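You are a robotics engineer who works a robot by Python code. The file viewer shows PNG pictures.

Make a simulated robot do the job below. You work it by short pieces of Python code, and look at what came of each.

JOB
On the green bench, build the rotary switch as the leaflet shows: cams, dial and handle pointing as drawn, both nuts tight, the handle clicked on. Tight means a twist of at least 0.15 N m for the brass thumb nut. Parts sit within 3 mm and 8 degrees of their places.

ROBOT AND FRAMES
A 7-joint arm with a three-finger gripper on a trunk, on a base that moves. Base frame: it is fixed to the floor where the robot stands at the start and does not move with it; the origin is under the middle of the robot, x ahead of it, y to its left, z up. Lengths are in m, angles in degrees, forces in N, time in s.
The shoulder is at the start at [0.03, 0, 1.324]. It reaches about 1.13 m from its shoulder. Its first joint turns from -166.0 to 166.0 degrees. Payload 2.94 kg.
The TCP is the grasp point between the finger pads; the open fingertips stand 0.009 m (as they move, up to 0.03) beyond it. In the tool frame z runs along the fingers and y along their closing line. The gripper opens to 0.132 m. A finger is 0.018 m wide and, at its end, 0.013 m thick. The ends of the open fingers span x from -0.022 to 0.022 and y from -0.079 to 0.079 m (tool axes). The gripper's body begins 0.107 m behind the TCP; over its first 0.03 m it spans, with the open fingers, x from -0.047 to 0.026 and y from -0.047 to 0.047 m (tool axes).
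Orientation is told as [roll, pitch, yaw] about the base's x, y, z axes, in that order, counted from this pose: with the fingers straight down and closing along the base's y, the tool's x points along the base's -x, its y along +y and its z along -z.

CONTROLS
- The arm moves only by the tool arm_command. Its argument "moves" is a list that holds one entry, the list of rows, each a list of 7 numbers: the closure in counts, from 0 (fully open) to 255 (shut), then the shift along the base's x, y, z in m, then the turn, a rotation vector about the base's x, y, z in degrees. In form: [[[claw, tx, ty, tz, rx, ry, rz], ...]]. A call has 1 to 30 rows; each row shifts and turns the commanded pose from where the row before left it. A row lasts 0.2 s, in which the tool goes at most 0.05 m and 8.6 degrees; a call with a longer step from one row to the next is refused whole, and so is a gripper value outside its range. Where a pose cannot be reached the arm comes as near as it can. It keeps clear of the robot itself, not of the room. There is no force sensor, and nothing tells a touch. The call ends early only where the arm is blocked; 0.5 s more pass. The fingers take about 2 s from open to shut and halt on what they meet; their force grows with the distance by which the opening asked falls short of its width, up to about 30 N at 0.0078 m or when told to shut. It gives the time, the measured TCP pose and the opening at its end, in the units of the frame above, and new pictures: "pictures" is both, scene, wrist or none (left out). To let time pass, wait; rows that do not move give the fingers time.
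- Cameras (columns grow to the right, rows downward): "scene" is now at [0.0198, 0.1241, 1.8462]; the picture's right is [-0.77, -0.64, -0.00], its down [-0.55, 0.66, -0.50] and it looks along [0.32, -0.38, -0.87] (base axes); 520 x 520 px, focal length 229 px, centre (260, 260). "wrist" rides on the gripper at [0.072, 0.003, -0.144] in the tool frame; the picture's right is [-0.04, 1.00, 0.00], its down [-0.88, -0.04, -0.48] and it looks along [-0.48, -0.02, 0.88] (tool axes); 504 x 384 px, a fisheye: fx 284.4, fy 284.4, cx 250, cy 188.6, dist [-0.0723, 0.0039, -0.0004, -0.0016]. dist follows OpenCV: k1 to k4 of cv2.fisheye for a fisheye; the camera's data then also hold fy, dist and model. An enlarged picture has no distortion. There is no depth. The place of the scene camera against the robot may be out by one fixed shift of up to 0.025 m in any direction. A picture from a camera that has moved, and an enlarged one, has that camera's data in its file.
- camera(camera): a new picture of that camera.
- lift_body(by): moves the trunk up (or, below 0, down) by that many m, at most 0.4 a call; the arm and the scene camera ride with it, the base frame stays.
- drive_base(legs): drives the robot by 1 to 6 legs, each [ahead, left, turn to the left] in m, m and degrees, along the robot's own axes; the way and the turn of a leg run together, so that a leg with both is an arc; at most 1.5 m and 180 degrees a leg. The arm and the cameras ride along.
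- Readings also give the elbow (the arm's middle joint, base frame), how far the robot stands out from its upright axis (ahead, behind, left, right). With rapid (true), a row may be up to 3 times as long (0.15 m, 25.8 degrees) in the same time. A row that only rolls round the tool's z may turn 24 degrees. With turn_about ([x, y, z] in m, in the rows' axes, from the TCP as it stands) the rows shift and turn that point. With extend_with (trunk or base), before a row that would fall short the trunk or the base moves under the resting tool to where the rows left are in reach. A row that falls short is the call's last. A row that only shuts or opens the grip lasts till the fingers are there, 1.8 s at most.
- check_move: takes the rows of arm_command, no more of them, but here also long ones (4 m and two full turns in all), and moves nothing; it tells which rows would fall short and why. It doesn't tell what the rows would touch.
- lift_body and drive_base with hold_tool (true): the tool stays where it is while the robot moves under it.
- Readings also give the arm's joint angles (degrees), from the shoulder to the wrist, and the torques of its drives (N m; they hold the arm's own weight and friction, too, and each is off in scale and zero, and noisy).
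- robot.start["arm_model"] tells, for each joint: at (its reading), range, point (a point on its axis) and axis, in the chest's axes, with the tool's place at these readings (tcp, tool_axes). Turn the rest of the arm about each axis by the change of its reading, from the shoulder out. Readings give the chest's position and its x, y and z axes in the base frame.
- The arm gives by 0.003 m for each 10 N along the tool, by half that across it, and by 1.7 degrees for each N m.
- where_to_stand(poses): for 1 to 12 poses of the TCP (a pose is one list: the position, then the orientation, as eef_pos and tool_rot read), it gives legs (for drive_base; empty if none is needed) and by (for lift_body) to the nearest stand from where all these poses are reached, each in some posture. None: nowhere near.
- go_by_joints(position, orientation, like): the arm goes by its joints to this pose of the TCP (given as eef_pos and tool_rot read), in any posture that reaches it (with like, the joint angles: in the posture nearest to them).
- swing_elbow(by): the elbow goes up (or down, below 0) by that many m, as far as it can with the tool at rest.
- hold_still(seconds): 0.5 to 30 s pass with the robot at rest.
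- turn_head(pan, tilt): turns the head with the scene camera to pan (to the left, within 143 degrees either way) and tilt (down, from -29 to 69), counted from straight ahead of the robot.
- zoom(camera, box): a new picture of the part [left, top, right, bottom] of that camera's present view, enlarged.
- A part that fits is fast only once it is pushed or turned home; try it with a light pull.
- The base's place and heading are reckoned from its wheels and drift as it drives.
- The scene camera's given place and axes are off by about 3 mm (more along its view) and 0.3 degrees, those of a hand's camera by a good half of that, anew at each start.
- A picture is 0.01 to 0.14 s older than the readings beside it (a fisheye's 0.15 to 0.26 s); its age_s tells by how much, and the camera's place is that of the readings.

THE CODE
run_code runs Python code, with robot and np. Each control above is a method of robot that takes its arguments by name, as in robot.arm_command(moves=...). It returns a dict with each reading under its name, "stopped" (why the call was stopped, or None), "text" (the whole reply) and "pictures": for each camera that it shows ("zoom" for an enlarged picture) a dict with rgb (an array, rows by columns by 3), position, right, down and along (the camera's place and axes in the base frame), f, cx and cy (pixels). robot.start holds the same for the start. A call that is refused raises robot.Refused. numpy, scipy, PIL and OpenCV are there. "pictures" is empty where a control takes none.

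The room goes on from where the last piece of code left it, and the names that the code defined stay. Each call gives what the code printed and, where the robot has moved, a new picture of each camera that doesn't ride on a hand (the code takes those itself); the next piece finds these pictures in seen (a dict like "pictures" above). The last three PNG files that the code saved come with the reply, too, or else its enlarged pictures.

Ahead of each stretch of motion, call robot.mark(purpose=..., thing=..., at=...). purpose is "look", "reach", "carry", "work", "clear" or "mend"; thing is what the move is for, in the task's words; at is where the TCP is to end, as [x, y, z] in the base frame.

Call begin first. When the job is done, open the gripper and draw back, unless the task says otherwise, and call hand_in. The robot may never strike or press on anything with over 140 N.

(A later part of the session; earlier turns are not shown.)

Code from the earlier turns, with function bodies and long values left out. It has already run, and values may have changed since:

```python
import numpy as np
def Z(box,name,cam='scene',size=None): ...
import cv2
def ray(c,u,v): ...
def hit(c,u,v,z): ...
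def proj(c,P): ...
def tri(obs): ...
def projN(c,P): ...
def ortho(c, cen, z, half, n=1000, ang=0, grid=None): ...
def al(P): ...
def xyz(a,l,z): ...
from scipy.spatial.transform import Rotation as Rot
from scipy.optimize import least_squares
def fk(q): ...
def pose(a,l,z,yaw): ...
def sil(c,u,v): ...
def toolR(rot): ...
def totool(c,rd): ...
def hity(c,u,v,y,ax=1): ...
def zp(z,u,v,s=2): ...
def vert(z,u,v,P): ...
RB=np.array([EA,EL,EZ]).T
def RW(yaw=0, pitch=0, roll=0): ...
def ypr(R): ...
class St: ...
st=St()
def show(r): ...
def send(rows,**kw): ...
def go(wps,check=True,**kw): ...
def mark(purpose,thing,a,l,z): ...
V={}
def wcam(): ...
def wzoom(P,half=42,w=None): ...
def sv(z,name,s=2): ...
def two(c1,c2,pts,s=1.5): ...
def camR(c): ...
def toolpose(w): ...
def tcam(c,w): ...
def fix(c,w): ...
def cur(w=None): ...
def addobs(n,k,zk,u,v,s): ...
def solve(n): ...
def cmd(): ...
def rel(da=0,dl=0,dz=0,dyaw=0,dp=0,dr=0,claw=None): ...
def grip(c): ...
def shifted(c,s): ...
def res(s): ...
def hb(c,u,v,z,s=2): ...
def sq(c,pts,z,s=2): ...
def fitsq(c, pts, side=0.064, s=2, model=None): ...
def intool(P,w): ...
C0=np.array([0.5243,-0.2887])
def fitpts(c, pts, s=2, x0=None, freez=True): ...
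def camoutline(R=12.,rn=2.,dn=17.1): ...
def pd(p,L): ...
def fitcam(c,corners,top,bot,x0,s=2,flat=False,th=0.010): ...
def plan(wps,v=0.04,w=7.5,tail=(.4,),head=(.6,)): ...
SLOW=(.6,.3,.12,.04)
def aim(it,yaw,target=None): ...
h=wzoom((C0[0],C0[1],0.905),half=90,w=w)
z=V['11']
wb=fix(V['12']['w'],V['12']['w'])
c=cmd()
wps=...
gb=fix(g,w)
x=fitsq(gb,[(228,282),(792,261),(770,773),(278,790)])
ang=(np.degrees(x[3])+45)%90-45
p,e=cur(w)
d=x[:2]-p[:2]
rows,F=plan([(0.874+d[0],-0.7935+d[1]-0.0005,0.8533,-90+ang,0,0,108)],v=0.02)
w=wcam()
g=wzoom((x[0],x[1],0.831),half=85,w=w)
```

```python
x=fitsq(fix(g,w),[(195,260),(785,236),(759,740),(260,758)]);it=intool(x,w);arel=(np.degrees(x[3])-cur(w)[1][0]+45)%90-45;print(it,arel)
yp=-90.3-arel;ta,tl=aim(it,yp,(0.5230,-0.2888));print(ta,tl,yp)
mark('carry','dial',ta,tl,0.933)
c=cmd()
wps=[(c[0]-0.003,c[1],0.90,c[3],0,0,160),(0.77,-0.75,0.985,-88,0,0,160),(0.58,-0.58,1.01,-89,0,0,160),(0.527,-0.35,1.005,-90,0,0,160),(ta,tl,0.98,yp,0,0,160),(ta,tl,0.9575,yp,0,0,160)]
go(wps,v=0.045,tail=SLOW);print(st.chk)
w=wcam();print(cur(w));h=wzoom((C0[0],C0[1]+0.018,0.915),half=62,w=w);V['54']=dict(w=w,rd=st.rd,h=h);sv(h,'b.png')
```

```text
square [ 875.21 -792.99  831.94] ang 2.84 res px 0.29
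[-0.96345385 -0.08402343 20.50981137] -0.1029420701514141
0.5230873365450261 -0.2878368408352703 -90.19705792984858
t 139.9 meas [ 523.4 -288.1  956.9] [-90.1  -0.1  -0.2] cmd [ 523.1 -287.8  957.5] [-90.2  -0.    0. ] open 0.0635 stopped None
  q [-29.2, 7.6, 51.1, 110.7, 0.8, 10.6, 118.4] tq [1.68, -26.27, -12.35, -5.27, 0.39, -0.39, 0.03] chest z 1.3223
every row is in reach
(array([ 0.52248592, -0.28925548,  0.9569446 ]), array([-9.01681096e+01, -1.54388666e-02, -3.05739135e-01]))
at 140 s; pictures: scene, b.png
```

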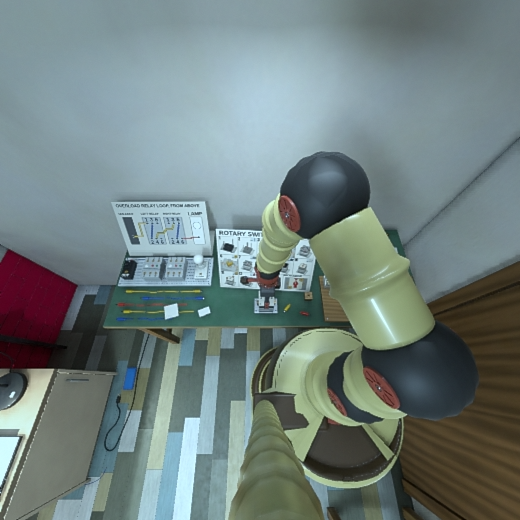

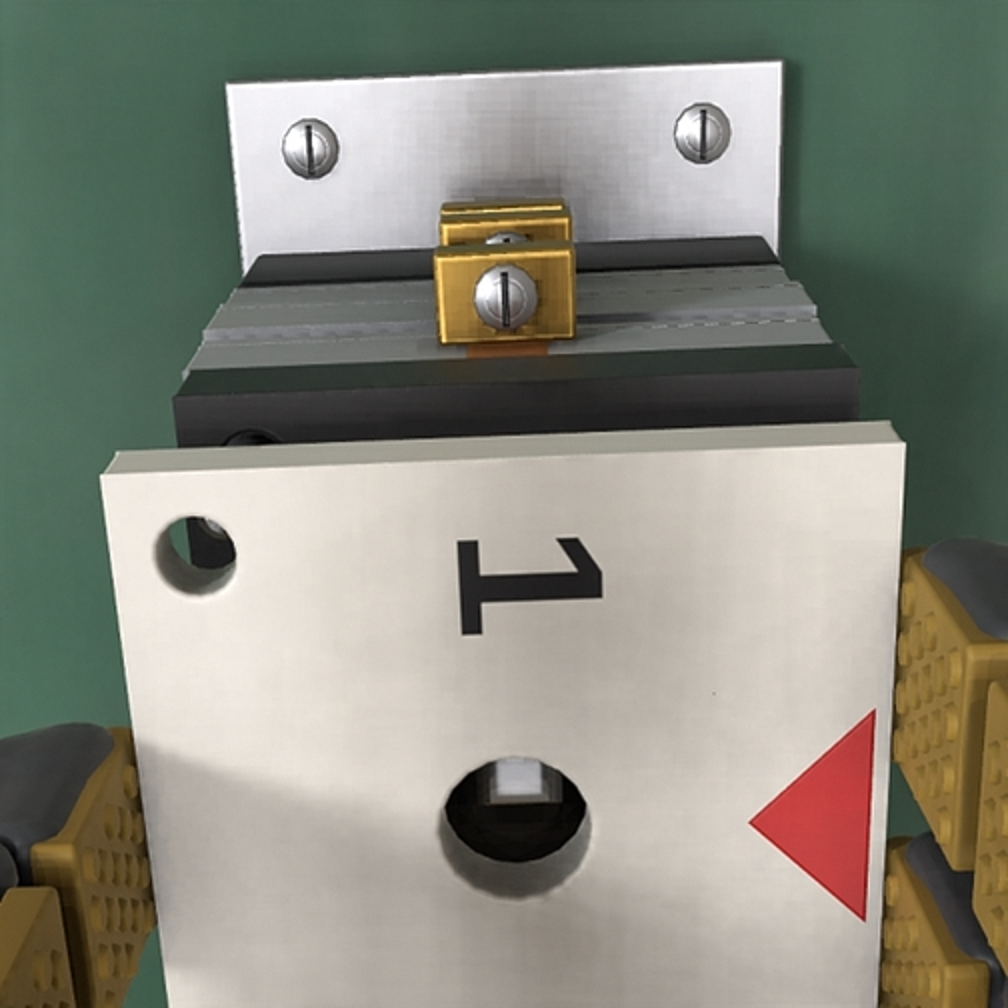

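```python
hh=fix(h,w);p,R=toolpose(w)
Wc=al(p+R@(it/1000));print('dial',Wc*1000, hb(hh,100,475,Wc[2]),hb(hh,906,442,Wc[2]))
b=fitpts(hh,[(225,84,(-34,52,-20)),(782,60,(34,52,-20))],freez=False)
print('cover',hb(hh,173,398,.904),hb(hh,860,367,.904),'spindle',hb(hh,522,774,.9235))
d=b[:2]-Wc[:2];print(d*1000)
if np.abs(d).max()<0.002:
    go([rel(d[0]*.8,d[1]*.8,-0.003),rel(d[0]*.8,d[1]*.8,-0.013)],v=0.004)
    w=wcam();print(cur(w));h=wzoom((C0[0],C0[1],0.92),half=90,w=w);V['55']=dict(w=w,rd=st.rd,h=h);sv(h,'b.png')
```

```text
dial [ 522.28964527 -290.21283549  936.43527292] [ 490.6 -258.   936.4] [ 554.4 -258.2  936.4]
base [ 522.78 -290.73  845.5 ] ang -0.34 res [-0.6  0.1  0.6  0.  -0. ]
cover [ 491.6 -259.1  904. ] [ 555.6 -259.1  904. ] spindle [ 522.9 -290.2  923.5]
[ 0.49025747 -0.5154212 ]
t 141.2 meas [ 524.1 -288.8  944.9] [-90.1  -0.1  -0.2] cmd [ 523.5 -288.2  944.5] [-90.2  -0.    0. ] open 0.0635 stopped None
  q [-29.0, 9.3, 52.0, 109.5, 1.0, 9.3, 118.1] tq [2.14, -27.89, -11.89, -4.61, 0.17, -0.42, 0.06] chest z 1.3222
(array([ 0.52328599, -0.28859726,  0.94387239]), array([-9.01101014e+01,  7.91093292e-03, -2.83161124e-01]))
at 141 s; pictures: scene, b.png
```

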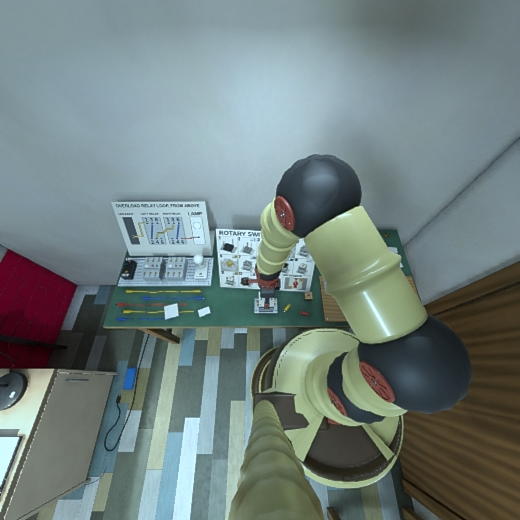

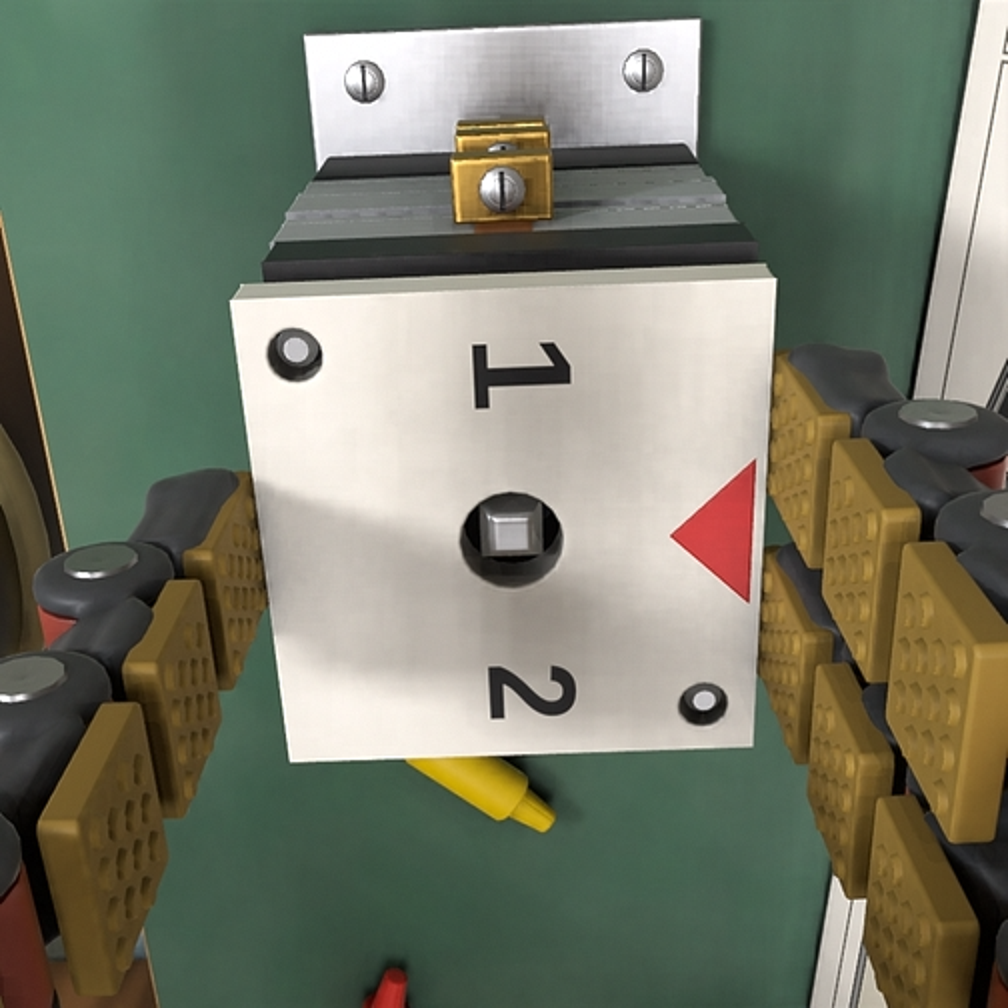

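```python
go([rel(0,0,-0.0125)],v=0.006,tail=(.5,.2))
w=wcam();print(cur(w));h=wzoom((C0[0],C0[1],0.912),half=90,w=w);V['56']=dict(w=w,rd=st.rd,h=h);sv(h,'b.png')
n=fix(V['52']['nut'],V['52']['w']);n1=fix(V['11']['nut1'],V['11']['w']);n2=fix(V['11']['nut2'],V['11']['w'])
P,e=tri([zp(n,494,496),zp(n1,484,547)]);print('far nut',al(P)*1000,e)
zt=al(P)[2]
pts=[(464,420),(519,419),(568,436),(597,470),(598,512),(571,548),(524,569),(471,572),(422,555),(392,521),(390,480),(416,444)]
Q=np.array([hb(n,u,v_,zt) for u,v_ in pts])[:,:2];cq=Q.mean(0);print(cq,np.linalg.norm(Q-cq,axis=1).round(1),(np.degrees(np.arctan2(*(Q-cq).T[::-1]))%30).round(1))
print('bottom',vert(n,459,356,hit(*zp(n,464,420),zt)),'hole',hb(n,464,496,zt)-hb(n,524,496,zt))
pts=[(793,423),(833,440),(860,477),(865,522),(849,565),(815,595),(772,606),(731,591),(704,554),(697,509),(712,465),(748,434)]
Q=np.array([hb(n2,u,v_,zt) for u,v_ in pts])[:,:2];cq=Q.mean(0);print(cq,np.linalg.norm(Q-cq,axis=1).round(1),(np.degrees(np.arctan2(*(Q-cq).T[::-1]))%30).round(1))
print('bench corner',hb(n,815,877,.8235),'wall corner',[al(ray(*zp(n,u,v_))) for u,v_ in [(647,880),(664,1005)]],al(n['position']))
print([al(ray(*zp(n1,u,v_))) for u,v_ in [(125,458),(0,527)]],al(n1['position']))
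```

```text
t 142.2 meas [ 524.1 -289.7  934.1] [-90.1  -0.2  -0.1] cmd [ 523.5 -288.2  932. ] [-90.2  -0.    0. ] open 0.0635 stopped None
  q [-28.8, 10.6, 52.8, 108.5, 2.4, 7.9, 116.5] tq [2.71, -23.79, -9.69, -3.06, 0.12, -0.2, 0.15] chest z 1.3224
(array([ 0.52372864, -0.28881383,  0.93407589]), array([-90.13212768,  -0.30029126,  -0.18084271]))
far nut [ 900.36696215 -933.81481214  841.9765873 ] [0.0002, 0.0002]
[ 900.48333333 -934.03333333] [10.3 10.2 10.3 10.3 10.3 10.4 10.3 10.3 10.3 10.3 10.3 10.3] [19.7 20.3 20.6 20.7 19.5 19.5 20.  20.6 20.4 19.7 19.1 19.9]
bottom [ 0.8971 -0.9243  0.8334] hole [-5.7 -0.1  0. ]
[ 770.36666667 -628.53333333] [10.4 10.3 10.2 10.2 10.3 10.2 10.4 10.4 10.3 10.3 10.3 10.2] [22.6 23.4 22.8 23.6 24.1 23.9 23.6 23.5 22.6 23.5 24.1 23.5]
bench corner [  943.2 -1011.5   823.5] wall corner [array([ 0.13883092, -0.78061159, -0.60940259]), array([ 0.14234443, -0.80110956, -0.5813446 ])] [ 0.87251541 -0.72293238  1.0495063 ]
[array([ 0.29081784, -0.64662305, -0.70519757]), array([ 0.30204073, -0.67309678, -0.67506453])] [ 0.73056637 -0.66084954  1.20329083]
at 142 s; pictures: scene, b.png
```

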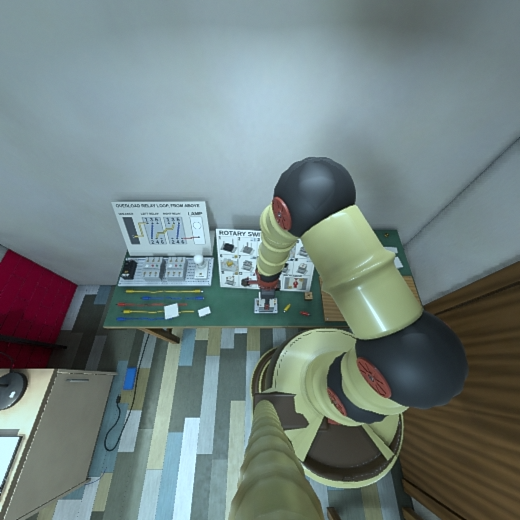

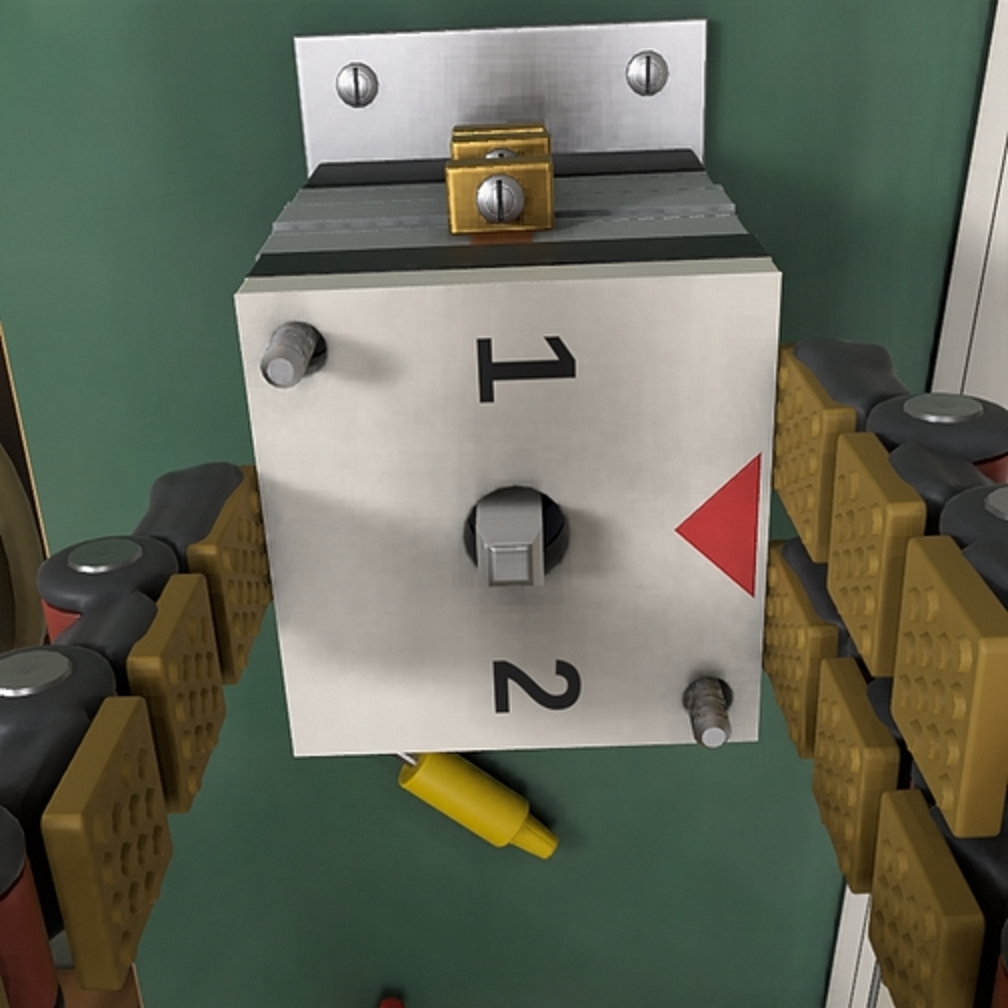

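```python
wb=fix(V['11']['w'],V['11']['w'])
o=ortho(wb,xyz(0.7705,-0.6287,0),0.835,0.1,n=1000,ang=-23.2)
def drawfingers(o,psi,op,half=0.1,col=(255,0,0),cen=(0,0)):
    n=o.shape[0];R=al(RW(psi)@np.array([1,0,0.]))[:2],al(RW(psi)@np.array([0,1,0.]))[:2]
    for x0,x1,y0,y1 in [(4,22,op/2,op/2+13),(-22,-4,op/2,op/2+13),(-9,9,-op/2-13,-op/2)]:
        P=np.array([R[0]*x+R[1]*y for x,y in [(x0,y0),(x1,y0),(x1,y1),(x0,y1)]])/1000+cen
        cv2.polylines(o,[np.int32(np.c_[n/2-P[:,1]*n/2/half,n/2-P[:,0]*n/2/half])],True,col,2)
drawfingers(o,38.4,33);drawfingers(o,8.4,33,col=(0,0,255));sv(o,'a.png',1)
print(intool(np.r_[0.5235,-0.2885,0.9133],w))
hh=fix(h,w);x=fitsq(hh,[(233,296),(782,271),(758,741),(295,757)])
print('rods',hb(hh,279,371,.923),hb(hh,713,736,.923),'spindle',hb(hh,510,565,.9235))
```

```text
[ 0.20441481 -0.16378583 20.7778631 ]
square [ 523.6  -289.65  913.52] ang -0.09 res px 0.41
rods [ 497.7 -264.1  923. ] [ 547.9 -314.7  923. ] spindle [ 522.8 -289.1  923.5]
at 142 s; pictures: a.png
```

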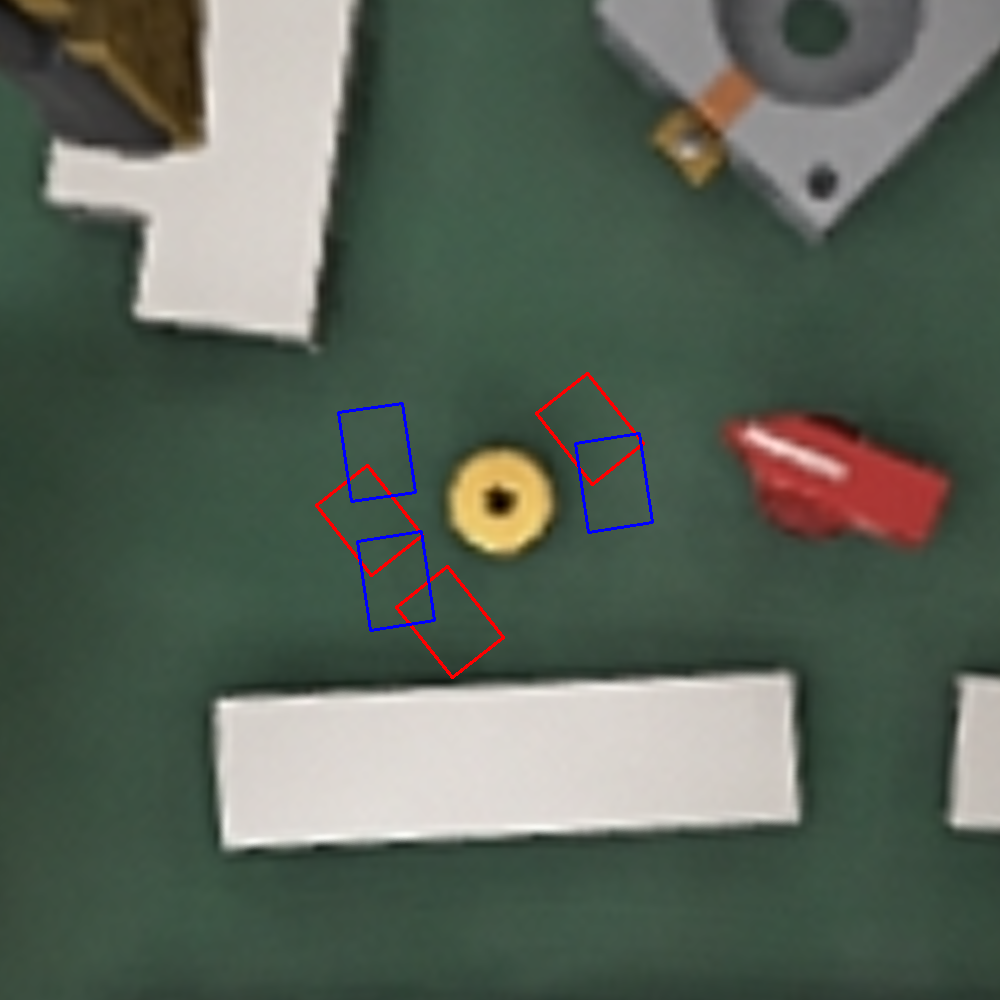

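```python
mark('clear','dial',C0[0],C0[1],0.97)
grip(108)
c=cmd()
mark('reach','brass thumb nut',0.7705,-0.6287,0.855)
wps=[(c[0],c[1],0.968,c[3],0,0,108),(0.53,-0.35,1.0,-72,0,0,125),(0.575,-0.56,1.0,-35,0,0,165),(0.71,-0.63,0.97,-3,0,0,188),(0.7705,-0.6287,0.92,8.4,0,0,190),(0.7705,-0.6287,0.89,8.4,0,0,190)]
go(wps,v=0.045,w=8.4,tail=(.6,.3,.1));print(st.chk)
w=wcam();print(cur(w));g=wzoom((0.7705,-0.6287,0.832),half=42,w=w);V['57']=dict(w=w,rd=st.rd,g=g,han=wzoom((0.772,-0.692,0.84),half=42,w=w));sv(g,'a.png');sv(V['57']['han'],'b.png')
z=robot.zoom(camera='scene',box=[243,281,287,325])['pictures']['zoom'];sv(z,'c.png')
```

```text
t 143.3 meas [ 523.7 -289.   931. ] [-90.1  -0.1  -0.2] cmd [ 523.5 -288.2  932. ] [-90.2  -0.    0. ] open 0.0765 stopped None
  q [-28.9, 10.8, 53.0, 108.4, 2.0, 7.6, 117.0] tq [1.45, -28.85, -11.49, -4.67, 0.24, -0.56, 0.1] chest z 1.3222
t 147.9 meas [ 772.1 -630.   889.8] [ 8.5 -0.1 -0. ] cmd [ 770.5 -628.7  890. ] [ 8.4 -0.   0. ] open 0.0338 stopped None
  q [16.2, 37.0, 39.6, 77.0, -0.1, 26.1, -24.7] tq [1.09, -45.15, -15.12, -9.69, 0.19, -0.37, 0.16] chest z 1.3235
every row is in reach
(array([ 0.77143115, -0.62944815,  0.88822538]), array([ 8.49999934, -0.09574388, -0.07112649]))
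at 148 s; pictures: scene, a.png, b.png, c.png
```

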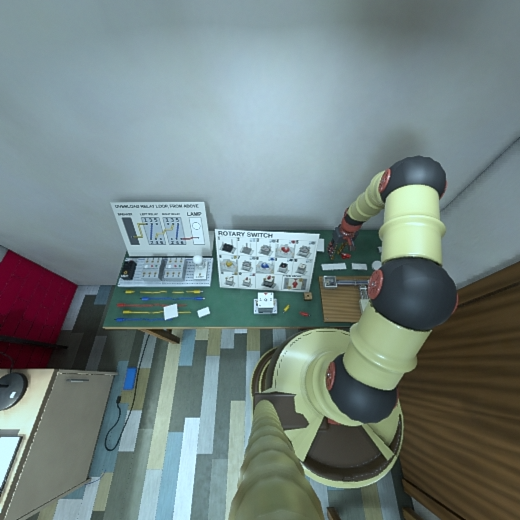

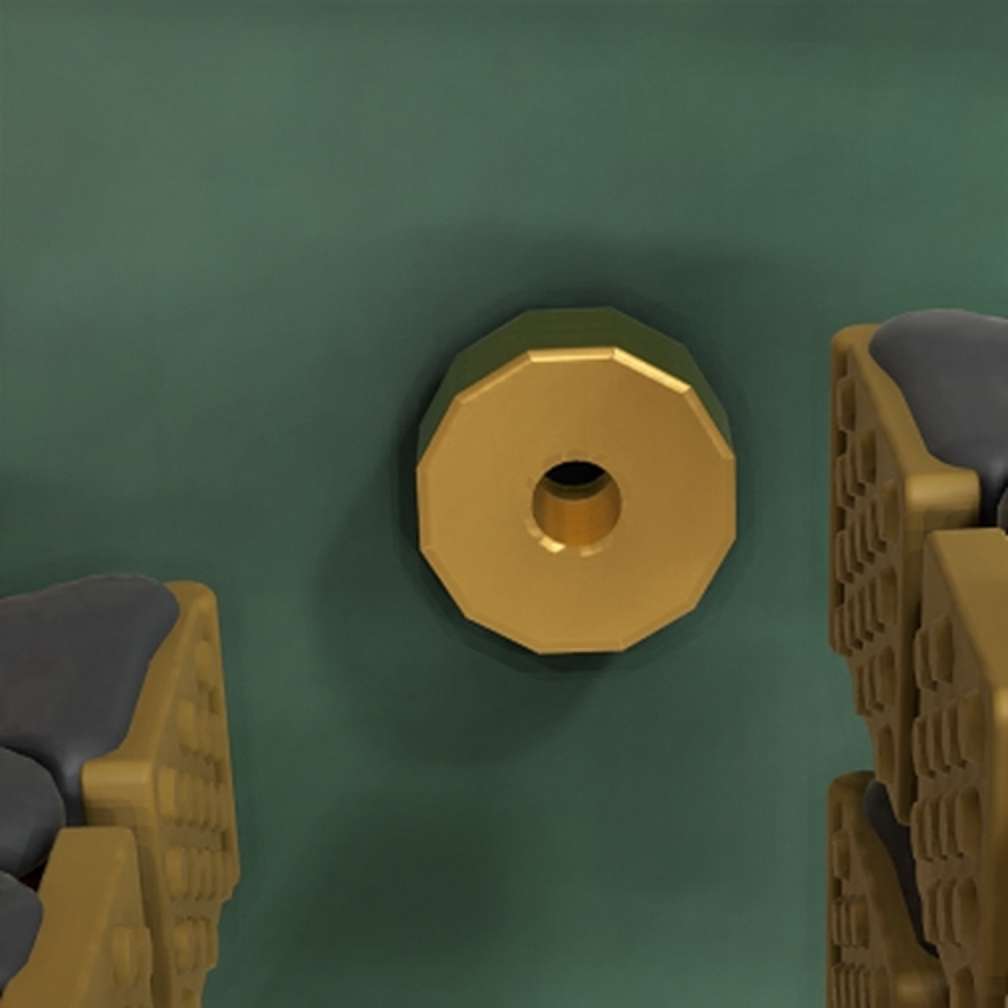

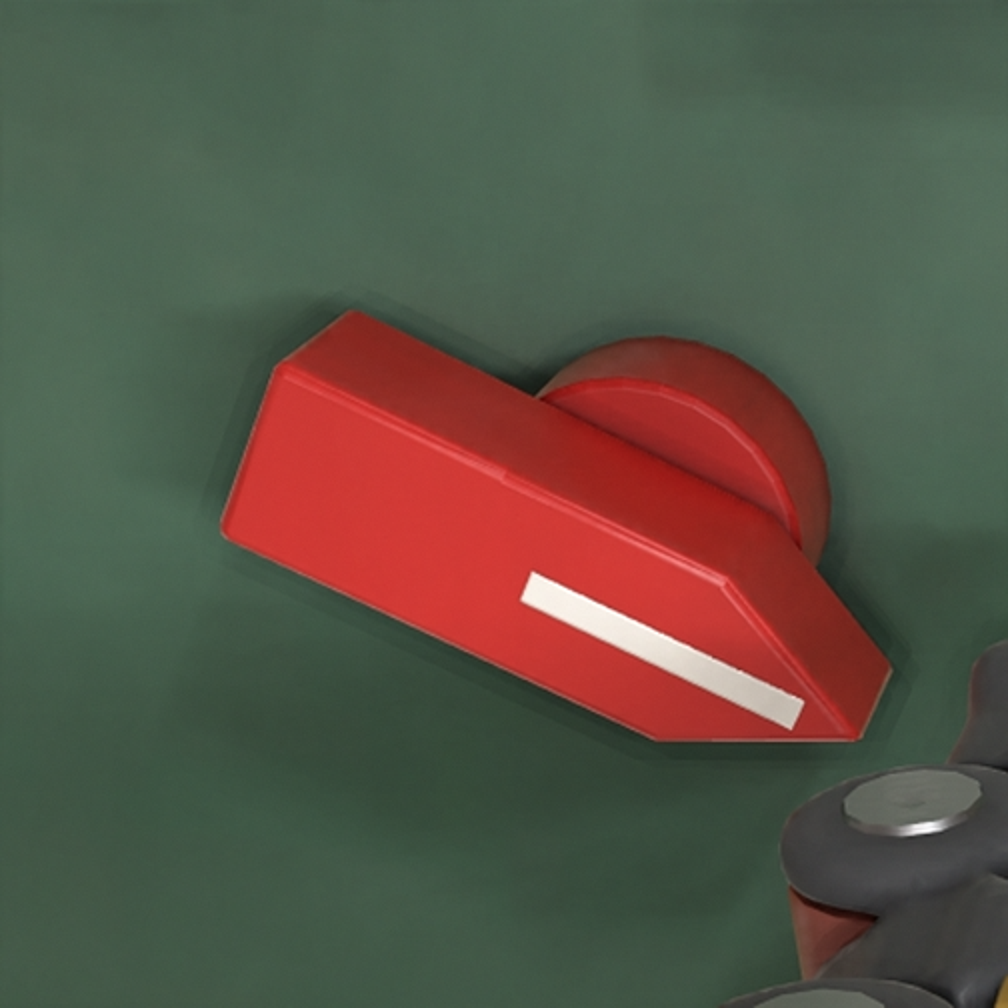

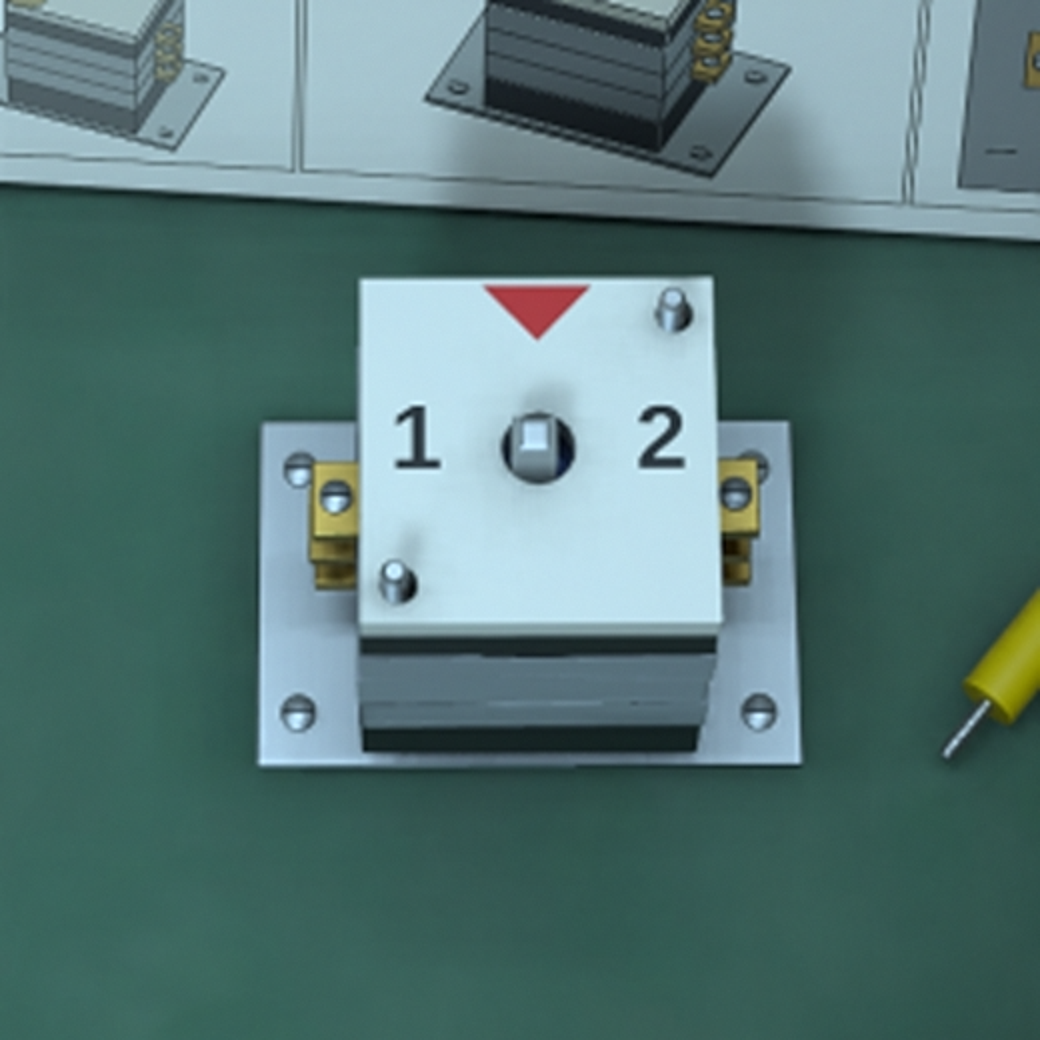

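```python
def fitnut(c,pts,z=None,R=None,s=2):
    uv=np.array([zp(c,u,v_,s)[1:] for u,v_ in pts]);z0=z if z is not None else 0.85
    def at(zz):
        Q=np.array([al(hit(c,u,v_,zz))[:2] for u,v_ in uv])
        o=least_squares(lambda x:np.linalg.norm(Q-x[:2],axis=1)-x[2],np.r_[Q.mean(0),0.0107]);return Q,o.x,o.fun
    if R is not None:
        Q,x,f=at(z0);cz=al(c['position'])[2];z0=cz-(cz-z0)*R/x[2]
    Q,x,f=at(z0);a=np.degrees(np.angle(np.exp(12j*np.arctan2(*(Q-x[:2]).T[::-1])).mean()))/12%30
    print('nut',(x[:2]*1000).round(2),'z',round(z0*1000,2),'R',round(x[2]*1000,2),'vertex ang',round(a,1),'res',(np.abs(f).max()*1000).round(2));return np.r_[x[:2],z0,a,x[2]]
gb=fix(g,w);pts=[(530,349),(615,347),(691,387),(735,457),(736,539),(697,610),(624,651),(541,654),(465,616),(419,548),(416,467),(457,394)]
nx=fitnut(gb,pts,z=0.8325);print(vert(gb,528,310,hit(*zp(gb,530,349),.8325)),'hole',hb(gb,532,503,.8325)-hb(gb,622,503,.8325))
p,e=cur(w);d=nx[:2]-p[:2];print(d*1000)
yaw=(nx[3]-15)
rows,F=plan([(0.7705+d[0],-0.6287+d[1],0.8558,yaw,0,0,194)],v=0.018);send(rows+[[235,0,0,0,0,0,0]]);st.yaw=F[-1][3]
w=wcam();print(cur(w));g=wzoom((nx[0],nx[1],.832),half=42,w=w);V['58']=dict(w=w,rd=st.rd,g=g);sv(g,'a.png')
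```

```text
nut [ 769.4  -626.33] z 832.5 R 10.64 vertex ang 23.1 res 0.14
[ 0.7595 -0.6305  0.8238] hole [ 0.6 -5.8  0. ]
[-2.03113474  3.11999525]
t 149.9 meas [ 769.8 -626.9  856. ] [ 8.1 -0.1  0.1] cmd [ 768.5 -625.6  855.8] [ 8.13 -0.    0.  ] open 0.0196 stopped None
  q [16.1, 40.6, 40.3, 75.0, 0.2, 23.8, -24.5] tq [1.67, -45.49, -14.11, -8.44, 0.09, -0.25, 0.05] chest z 1.3234
(array([ 0.76993547, -0.6268508 ,  0.85615087]), array([ 8.05303492, -0.07048875,  0.02340043]))
at 150 s; pictures: scene, a.png
```

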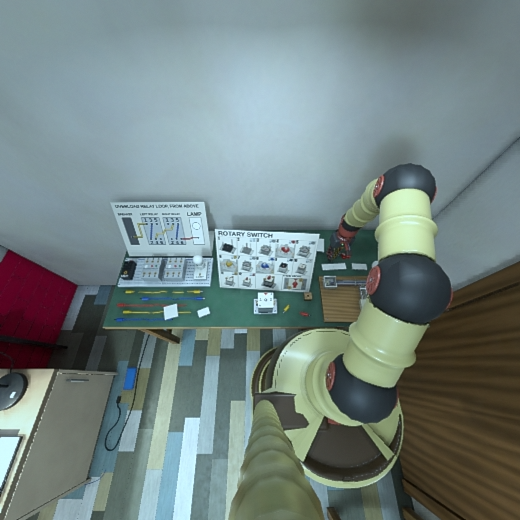

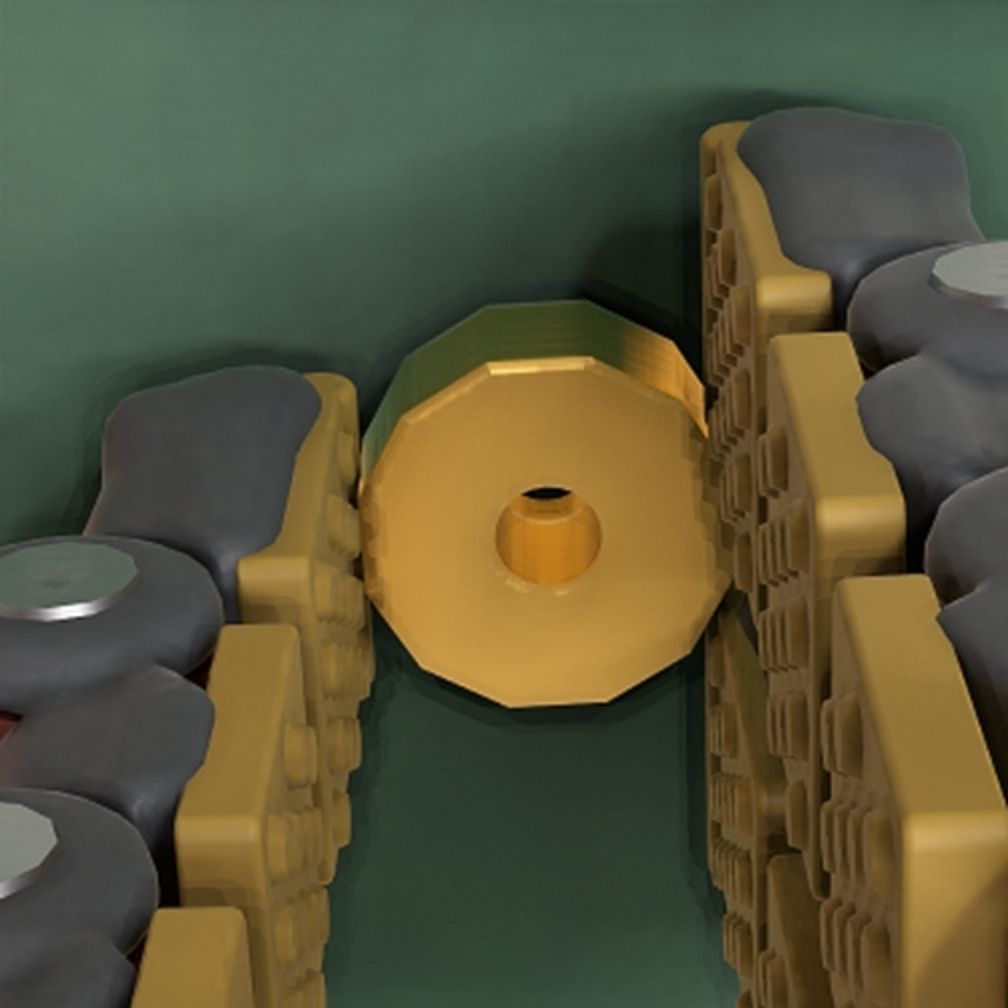

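```python
gb=fix(g,w);nx=fitnut(gb,[(487,360),(591,356),(679,401),(693,623),(609,702),(510,707),(419,668),(366,588),(401,416)],R=0.01064)
it=intool(nx[:3],w);print(it,'vertex rel',(nx[3]-cur(w)[1][0])%30)
RF=np.array([0.4980,-0.2635]);RR=np.array([0.5482,-0.3137])
yp=195;ta,tl=aim(it,yp,RF);print(ta,tl)
mark('carry','brass thumb nut',ta,tl,0.953)
c=cmd()
wps=[(c[0]-0.002,c[1],0.90,c[3]+10,0,0,235),(0.70,-0.63,0.97,45,0,0,235),(0.565,-0.55,1.0,95,0,0,235),(0.505,-0.33,1.0,165,0,0,235),(ta,tl,0.98,yp-3,0,0,235),(ta,tl,0.961,yp,0,0,235)]
go(wps,v=0.045,w=8.4,tail=SLOW);print(st.chk)
w=wcam();print(cur(w));g=wzoom((RF[0]+.005,RF[1],0.925),half=55,w=w);V['59']=dict(w=w,rd=st.rd,g=g,h=wzoom((0.515,-0.28,0.915),half=100,w=w));sv(g,'a.png');sv(V['59']['h'],'b.png')
```

```text
nut [ 770.96 -626.28] z 832.58 R 10.64 vertex ang 24.5 res 0.6
[-1.12626746  0.41297521 23.57261456] vertex rel 16.417138466907
0.49898100497946 -0.26280959711270985
t 156.3 meas [ 498.8 -262.5  959.8] [-1.651e+02  1.000e-01 -1.000e-01] cmd [ 499.  -262.8  961. ] [-165.   -0.    0.] open 0.0196 stopped None
  q [-34.7, 7.2, 50.5, 112.5, 0.7, 9.7, -161.0] tq [0.85, -27.7, -11.76, -4.4, 0.26, -0.29, 0.07] chest z 1.3218
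every row is in reach
(array([ 0.498529  , -0.26290633,  0.95916513]), array([-1.65098189e+02,  1.77392419e-01,  3.05104977e-02]))
at 156 s; pictures: scene, a.png, b.png
```

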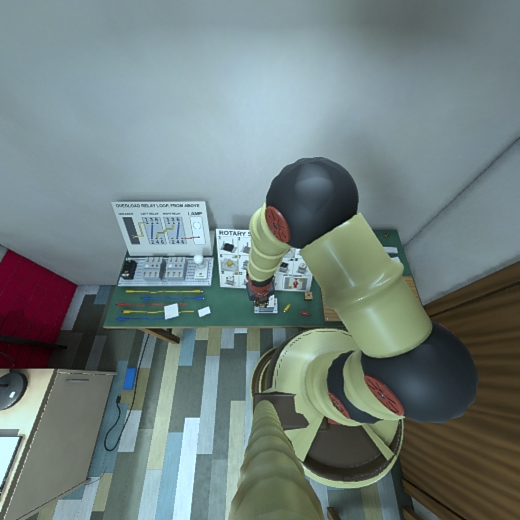

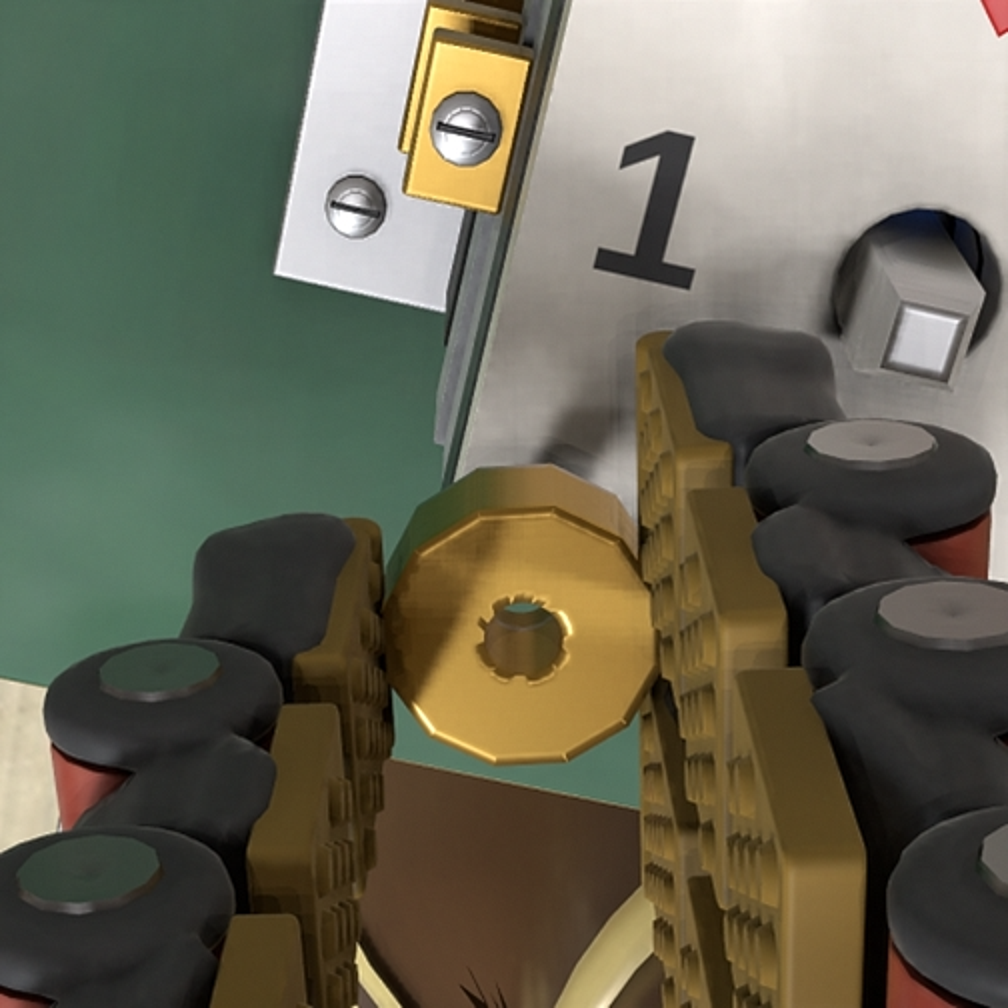

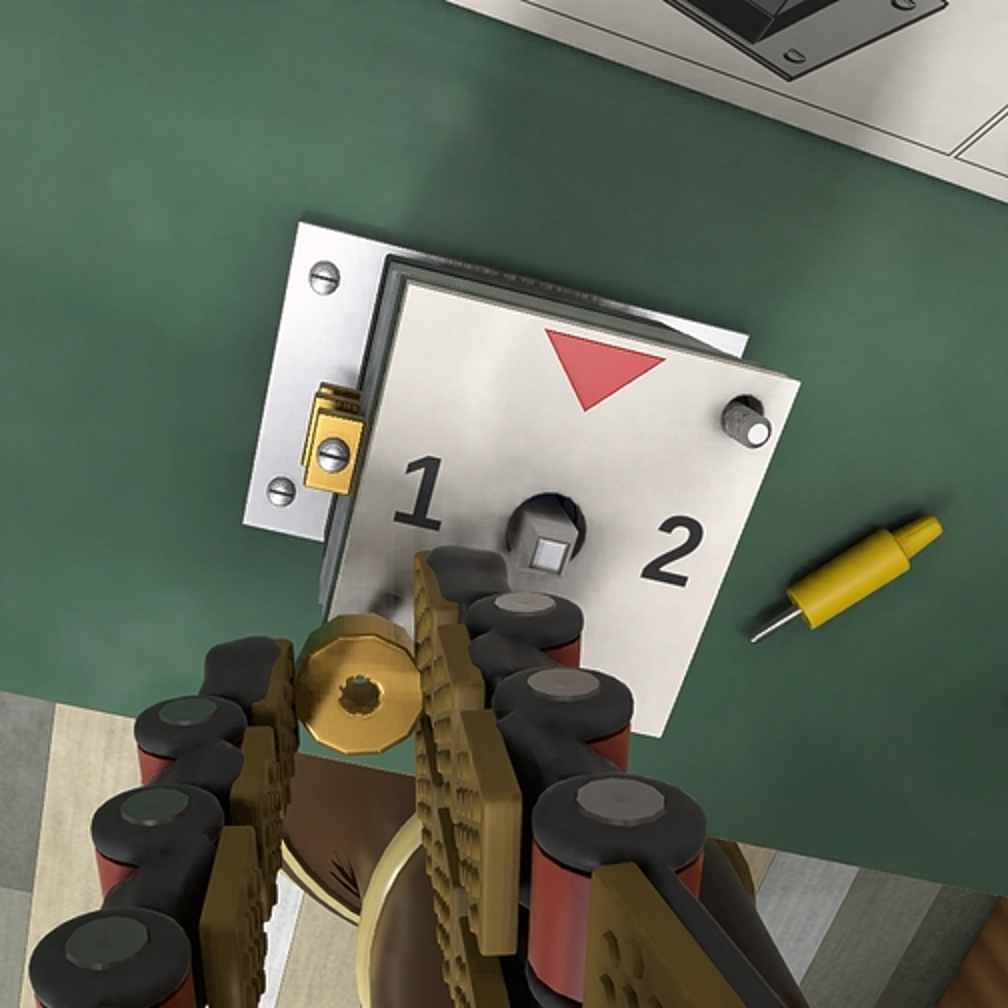

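```python
hh=fix(V['59']['h'],w);gb=fix(g,w)
x=fitsq(hh,[(408,281),(801,382),(661,738)])
dz=x[2]-0.9135
rr=hb(hh,758,433,.923+dz);print('rear rod',rr,rr[:2]-x[:2]*1000,'spindle',hb(gb,922,342,.9235+dz)[:2]-x[:2]*1000)
nx=fitnut(gb,[(474,510),(554,507),(625,540),(627,721),(568,761),(493,763),(426,735),(386,675),(408,547)],R=0.01064);it=intool(nx[:3],w);print(it)
p,R=toolpose(w);print('hole',hb(gb,523,640,al(p)[2]-0.0235), 'front rod', x[:2]*1000+[-25.9,25.55], rr[:2]+[-50,50.3])
```

```text
square [ 523.52 -290.12  912.56] ang -0.46 res px 0.64
rear rod [ 547.4 -315.   922.1] [ 23.87680327 -24.88339839] spindle [-1.22319673  0.81660161]
nut [ 498.18 -263.53] z 937.07 R 10.64 vertex ang 0.7 res 0.25
[-0.42998519  0.50313014 22.10034038]
hole [ 497.4 -263.9  935.7] front rod [ 497.62319673 -264.56660161] [ 497.4 -264.7]
at 156 s; pictures: none, as the robot has not moved
```

```python
go([rel(0,-0.0007,-0.003),rel(0,-0.0007,-0.008)],v=0.003,tail=(.5,.2))
w=wcam();print(cur(w));g=wzoom((RF[0]+.005,RF[1],0.925),half=55,w=w);V['60']=dict(w=w,rd=st.rd,g=g);sv(g,'a.png')
```

```text
t 157.5 meas [ 499.4 -263.8  954.1] [-164.9    0.2    0. ] cmd [ 499.  -263.5  953. ] [-165.   -0.    0.] open 0.0196 stopped None
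  q [-34.6, 7.9, 50.8, 111.9, 0.6, 9.3, -161.1] tq [1.37, -23.71, -10.57, -5.01, 0.28, -0.33, 0.2] chest z 1.3225
(array([ 0.49845705, -0.26305099,  0.95498604]), array([-1.65100901e+02,  1.91985737e-01, -4.13201760e-03]))
at 158 s; pictures: scene, a.png
```

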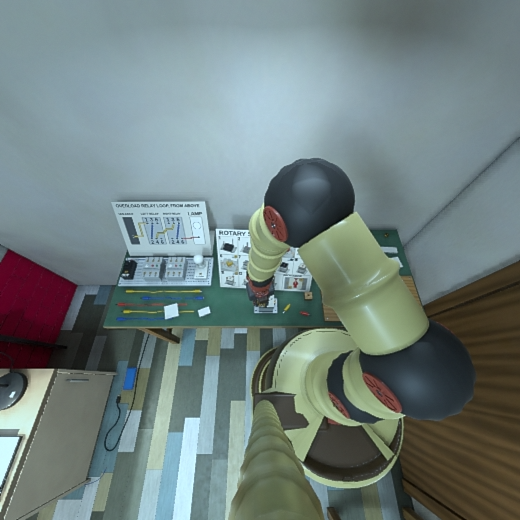

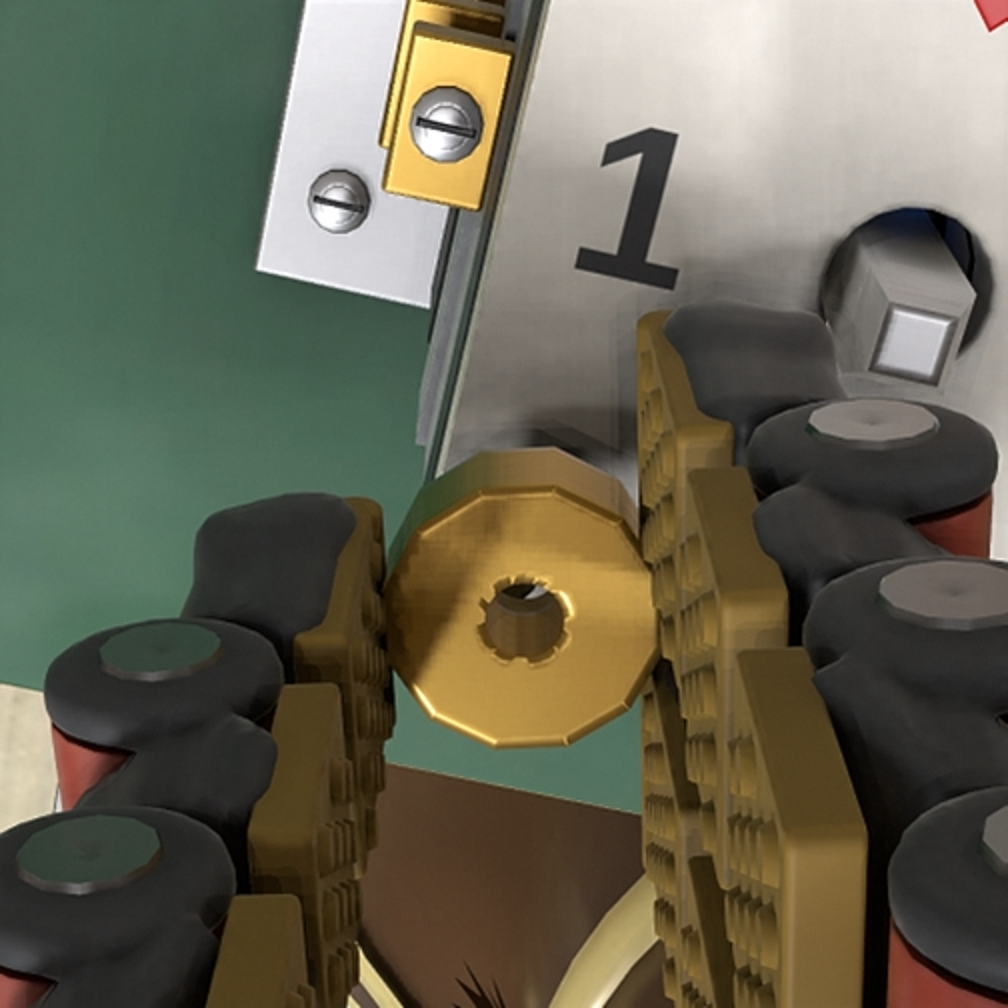

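```python
gb=fix(g,w);p,R=toolpose(w);zt=al(p)[2]
for dz in (22.5,23.5): print(dz,'hole',hb(gb,524,620,zt-dz/1000))
for zz in (.9225,.9235): print(zz,'rod from spindle',hb(gb,913,344,zz)[:2]+[-24.7,24.7])
print('dial edge',hb(gb,436,480,.913),hb(gb,548,5,.913),'plate corner',hb(gb,257,270,.8255)+[34-25,-52+25,0])
f=robot.zoom(camera='wrist',box=[235,150,271,186])['pictures']['zoom'];sv(f,'a.png')
```

```text
22.5 hole [ 497.8 -263.9  932.5]
23.5 hole [ 497.3 -264.   931.5]
0.9225 rod from spindle [ 496.7 -263.5]
0.9235 rod from spindle [ 497.  -263.2]
dial edge [ 499.9 -256.4  913. ] [ 537.5 -256.9  913. ] plate corner [ 496.6 -263.5  825.5]
at 158 s; pictures: a.png
```

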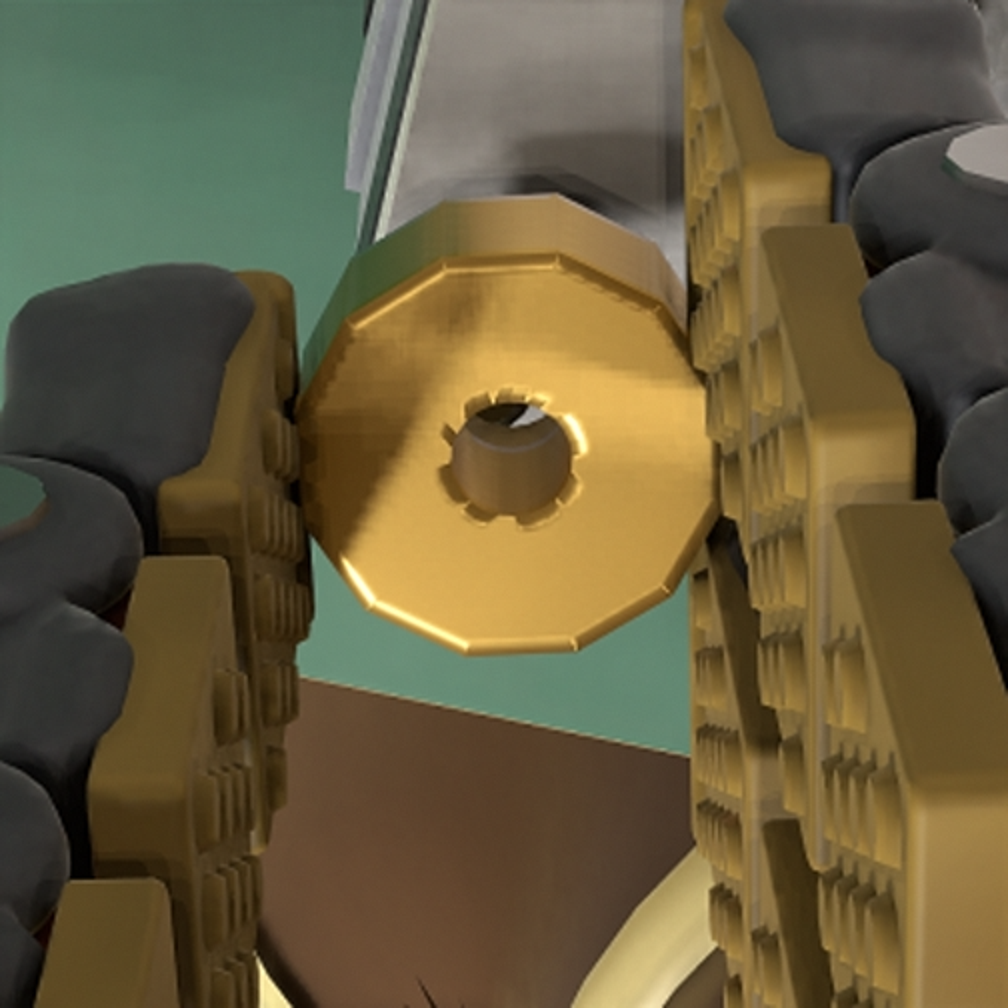

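```python
def turn_about_nut(deg,it,dz=0,step=8.4,d=(0,0)):
    c=np.array(rel());ax=c[:2]+al(RW(c[3])@np.array([it[0],it[1],0])/1000)[:2]
    n=int(np.ceil(abs(deg)/step));wps=[]
    for k in range(1,n+1):
        y=c[3]+deg*k/n;t=aim(it,y,ax+np.array(d)*min(1,k/3));wps.append((t[0],t[1],c[2]+dz*k/n,y,0,0,st.claw))
    rows=[];p=st.p.copy();R=st.R.copy()
    for q in wps:
        p1=RB@np.array(q[:3]);R1=RW(*q[3:6])
        rows.append([st.claw]+[float(x) for x in p1-p]+[float(x) for x in Rot.from_matrix(R1@R.T).as_rotvec(degrees=True)]);p,R=p1,R1
    r=send(rows);st.yaw=wps[-1][3];return r
itn=np.array([-0.9,0.45])
mark('work','brass thumb nut',RF[0],RF[1],0.951)
turn_about_nut(-165,itn,dz=0,d=(-0.0003,0.0003))
w=wcam();print(cur(w));g=wzoom((RF[0],RF[1],0.925),half=55,w=w);V['61']=dict(w=w,rd=st.rd,g=g,h=wzoom((0.515,-0.28,0.915),half=100,w=w));sv(g,'a.png');sv(V['61']['h'],'b.png')
```

```text
t 162.0 meas [ 497.3 -264.5  952.4] [30.  -0.1 -0.2] cmd [ 497.4 -264.7  953. ] [30. -0.  0.] open 0.019 stopped None
  q [-34.8, 8.1, 50.8, 112.3, -1.2, 8.7, 5.9] tq [1.76, -25.36, -11.02, -4.58, 0.28, -0.25, 0.18] chest z 1.3226
(array([ 0.49905345, -0.26512085,  0.95257054]), array([30.01073059, -0.071354  , -0.26408425]))
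at 162 s; pictures: scene, a.png, b.png
```

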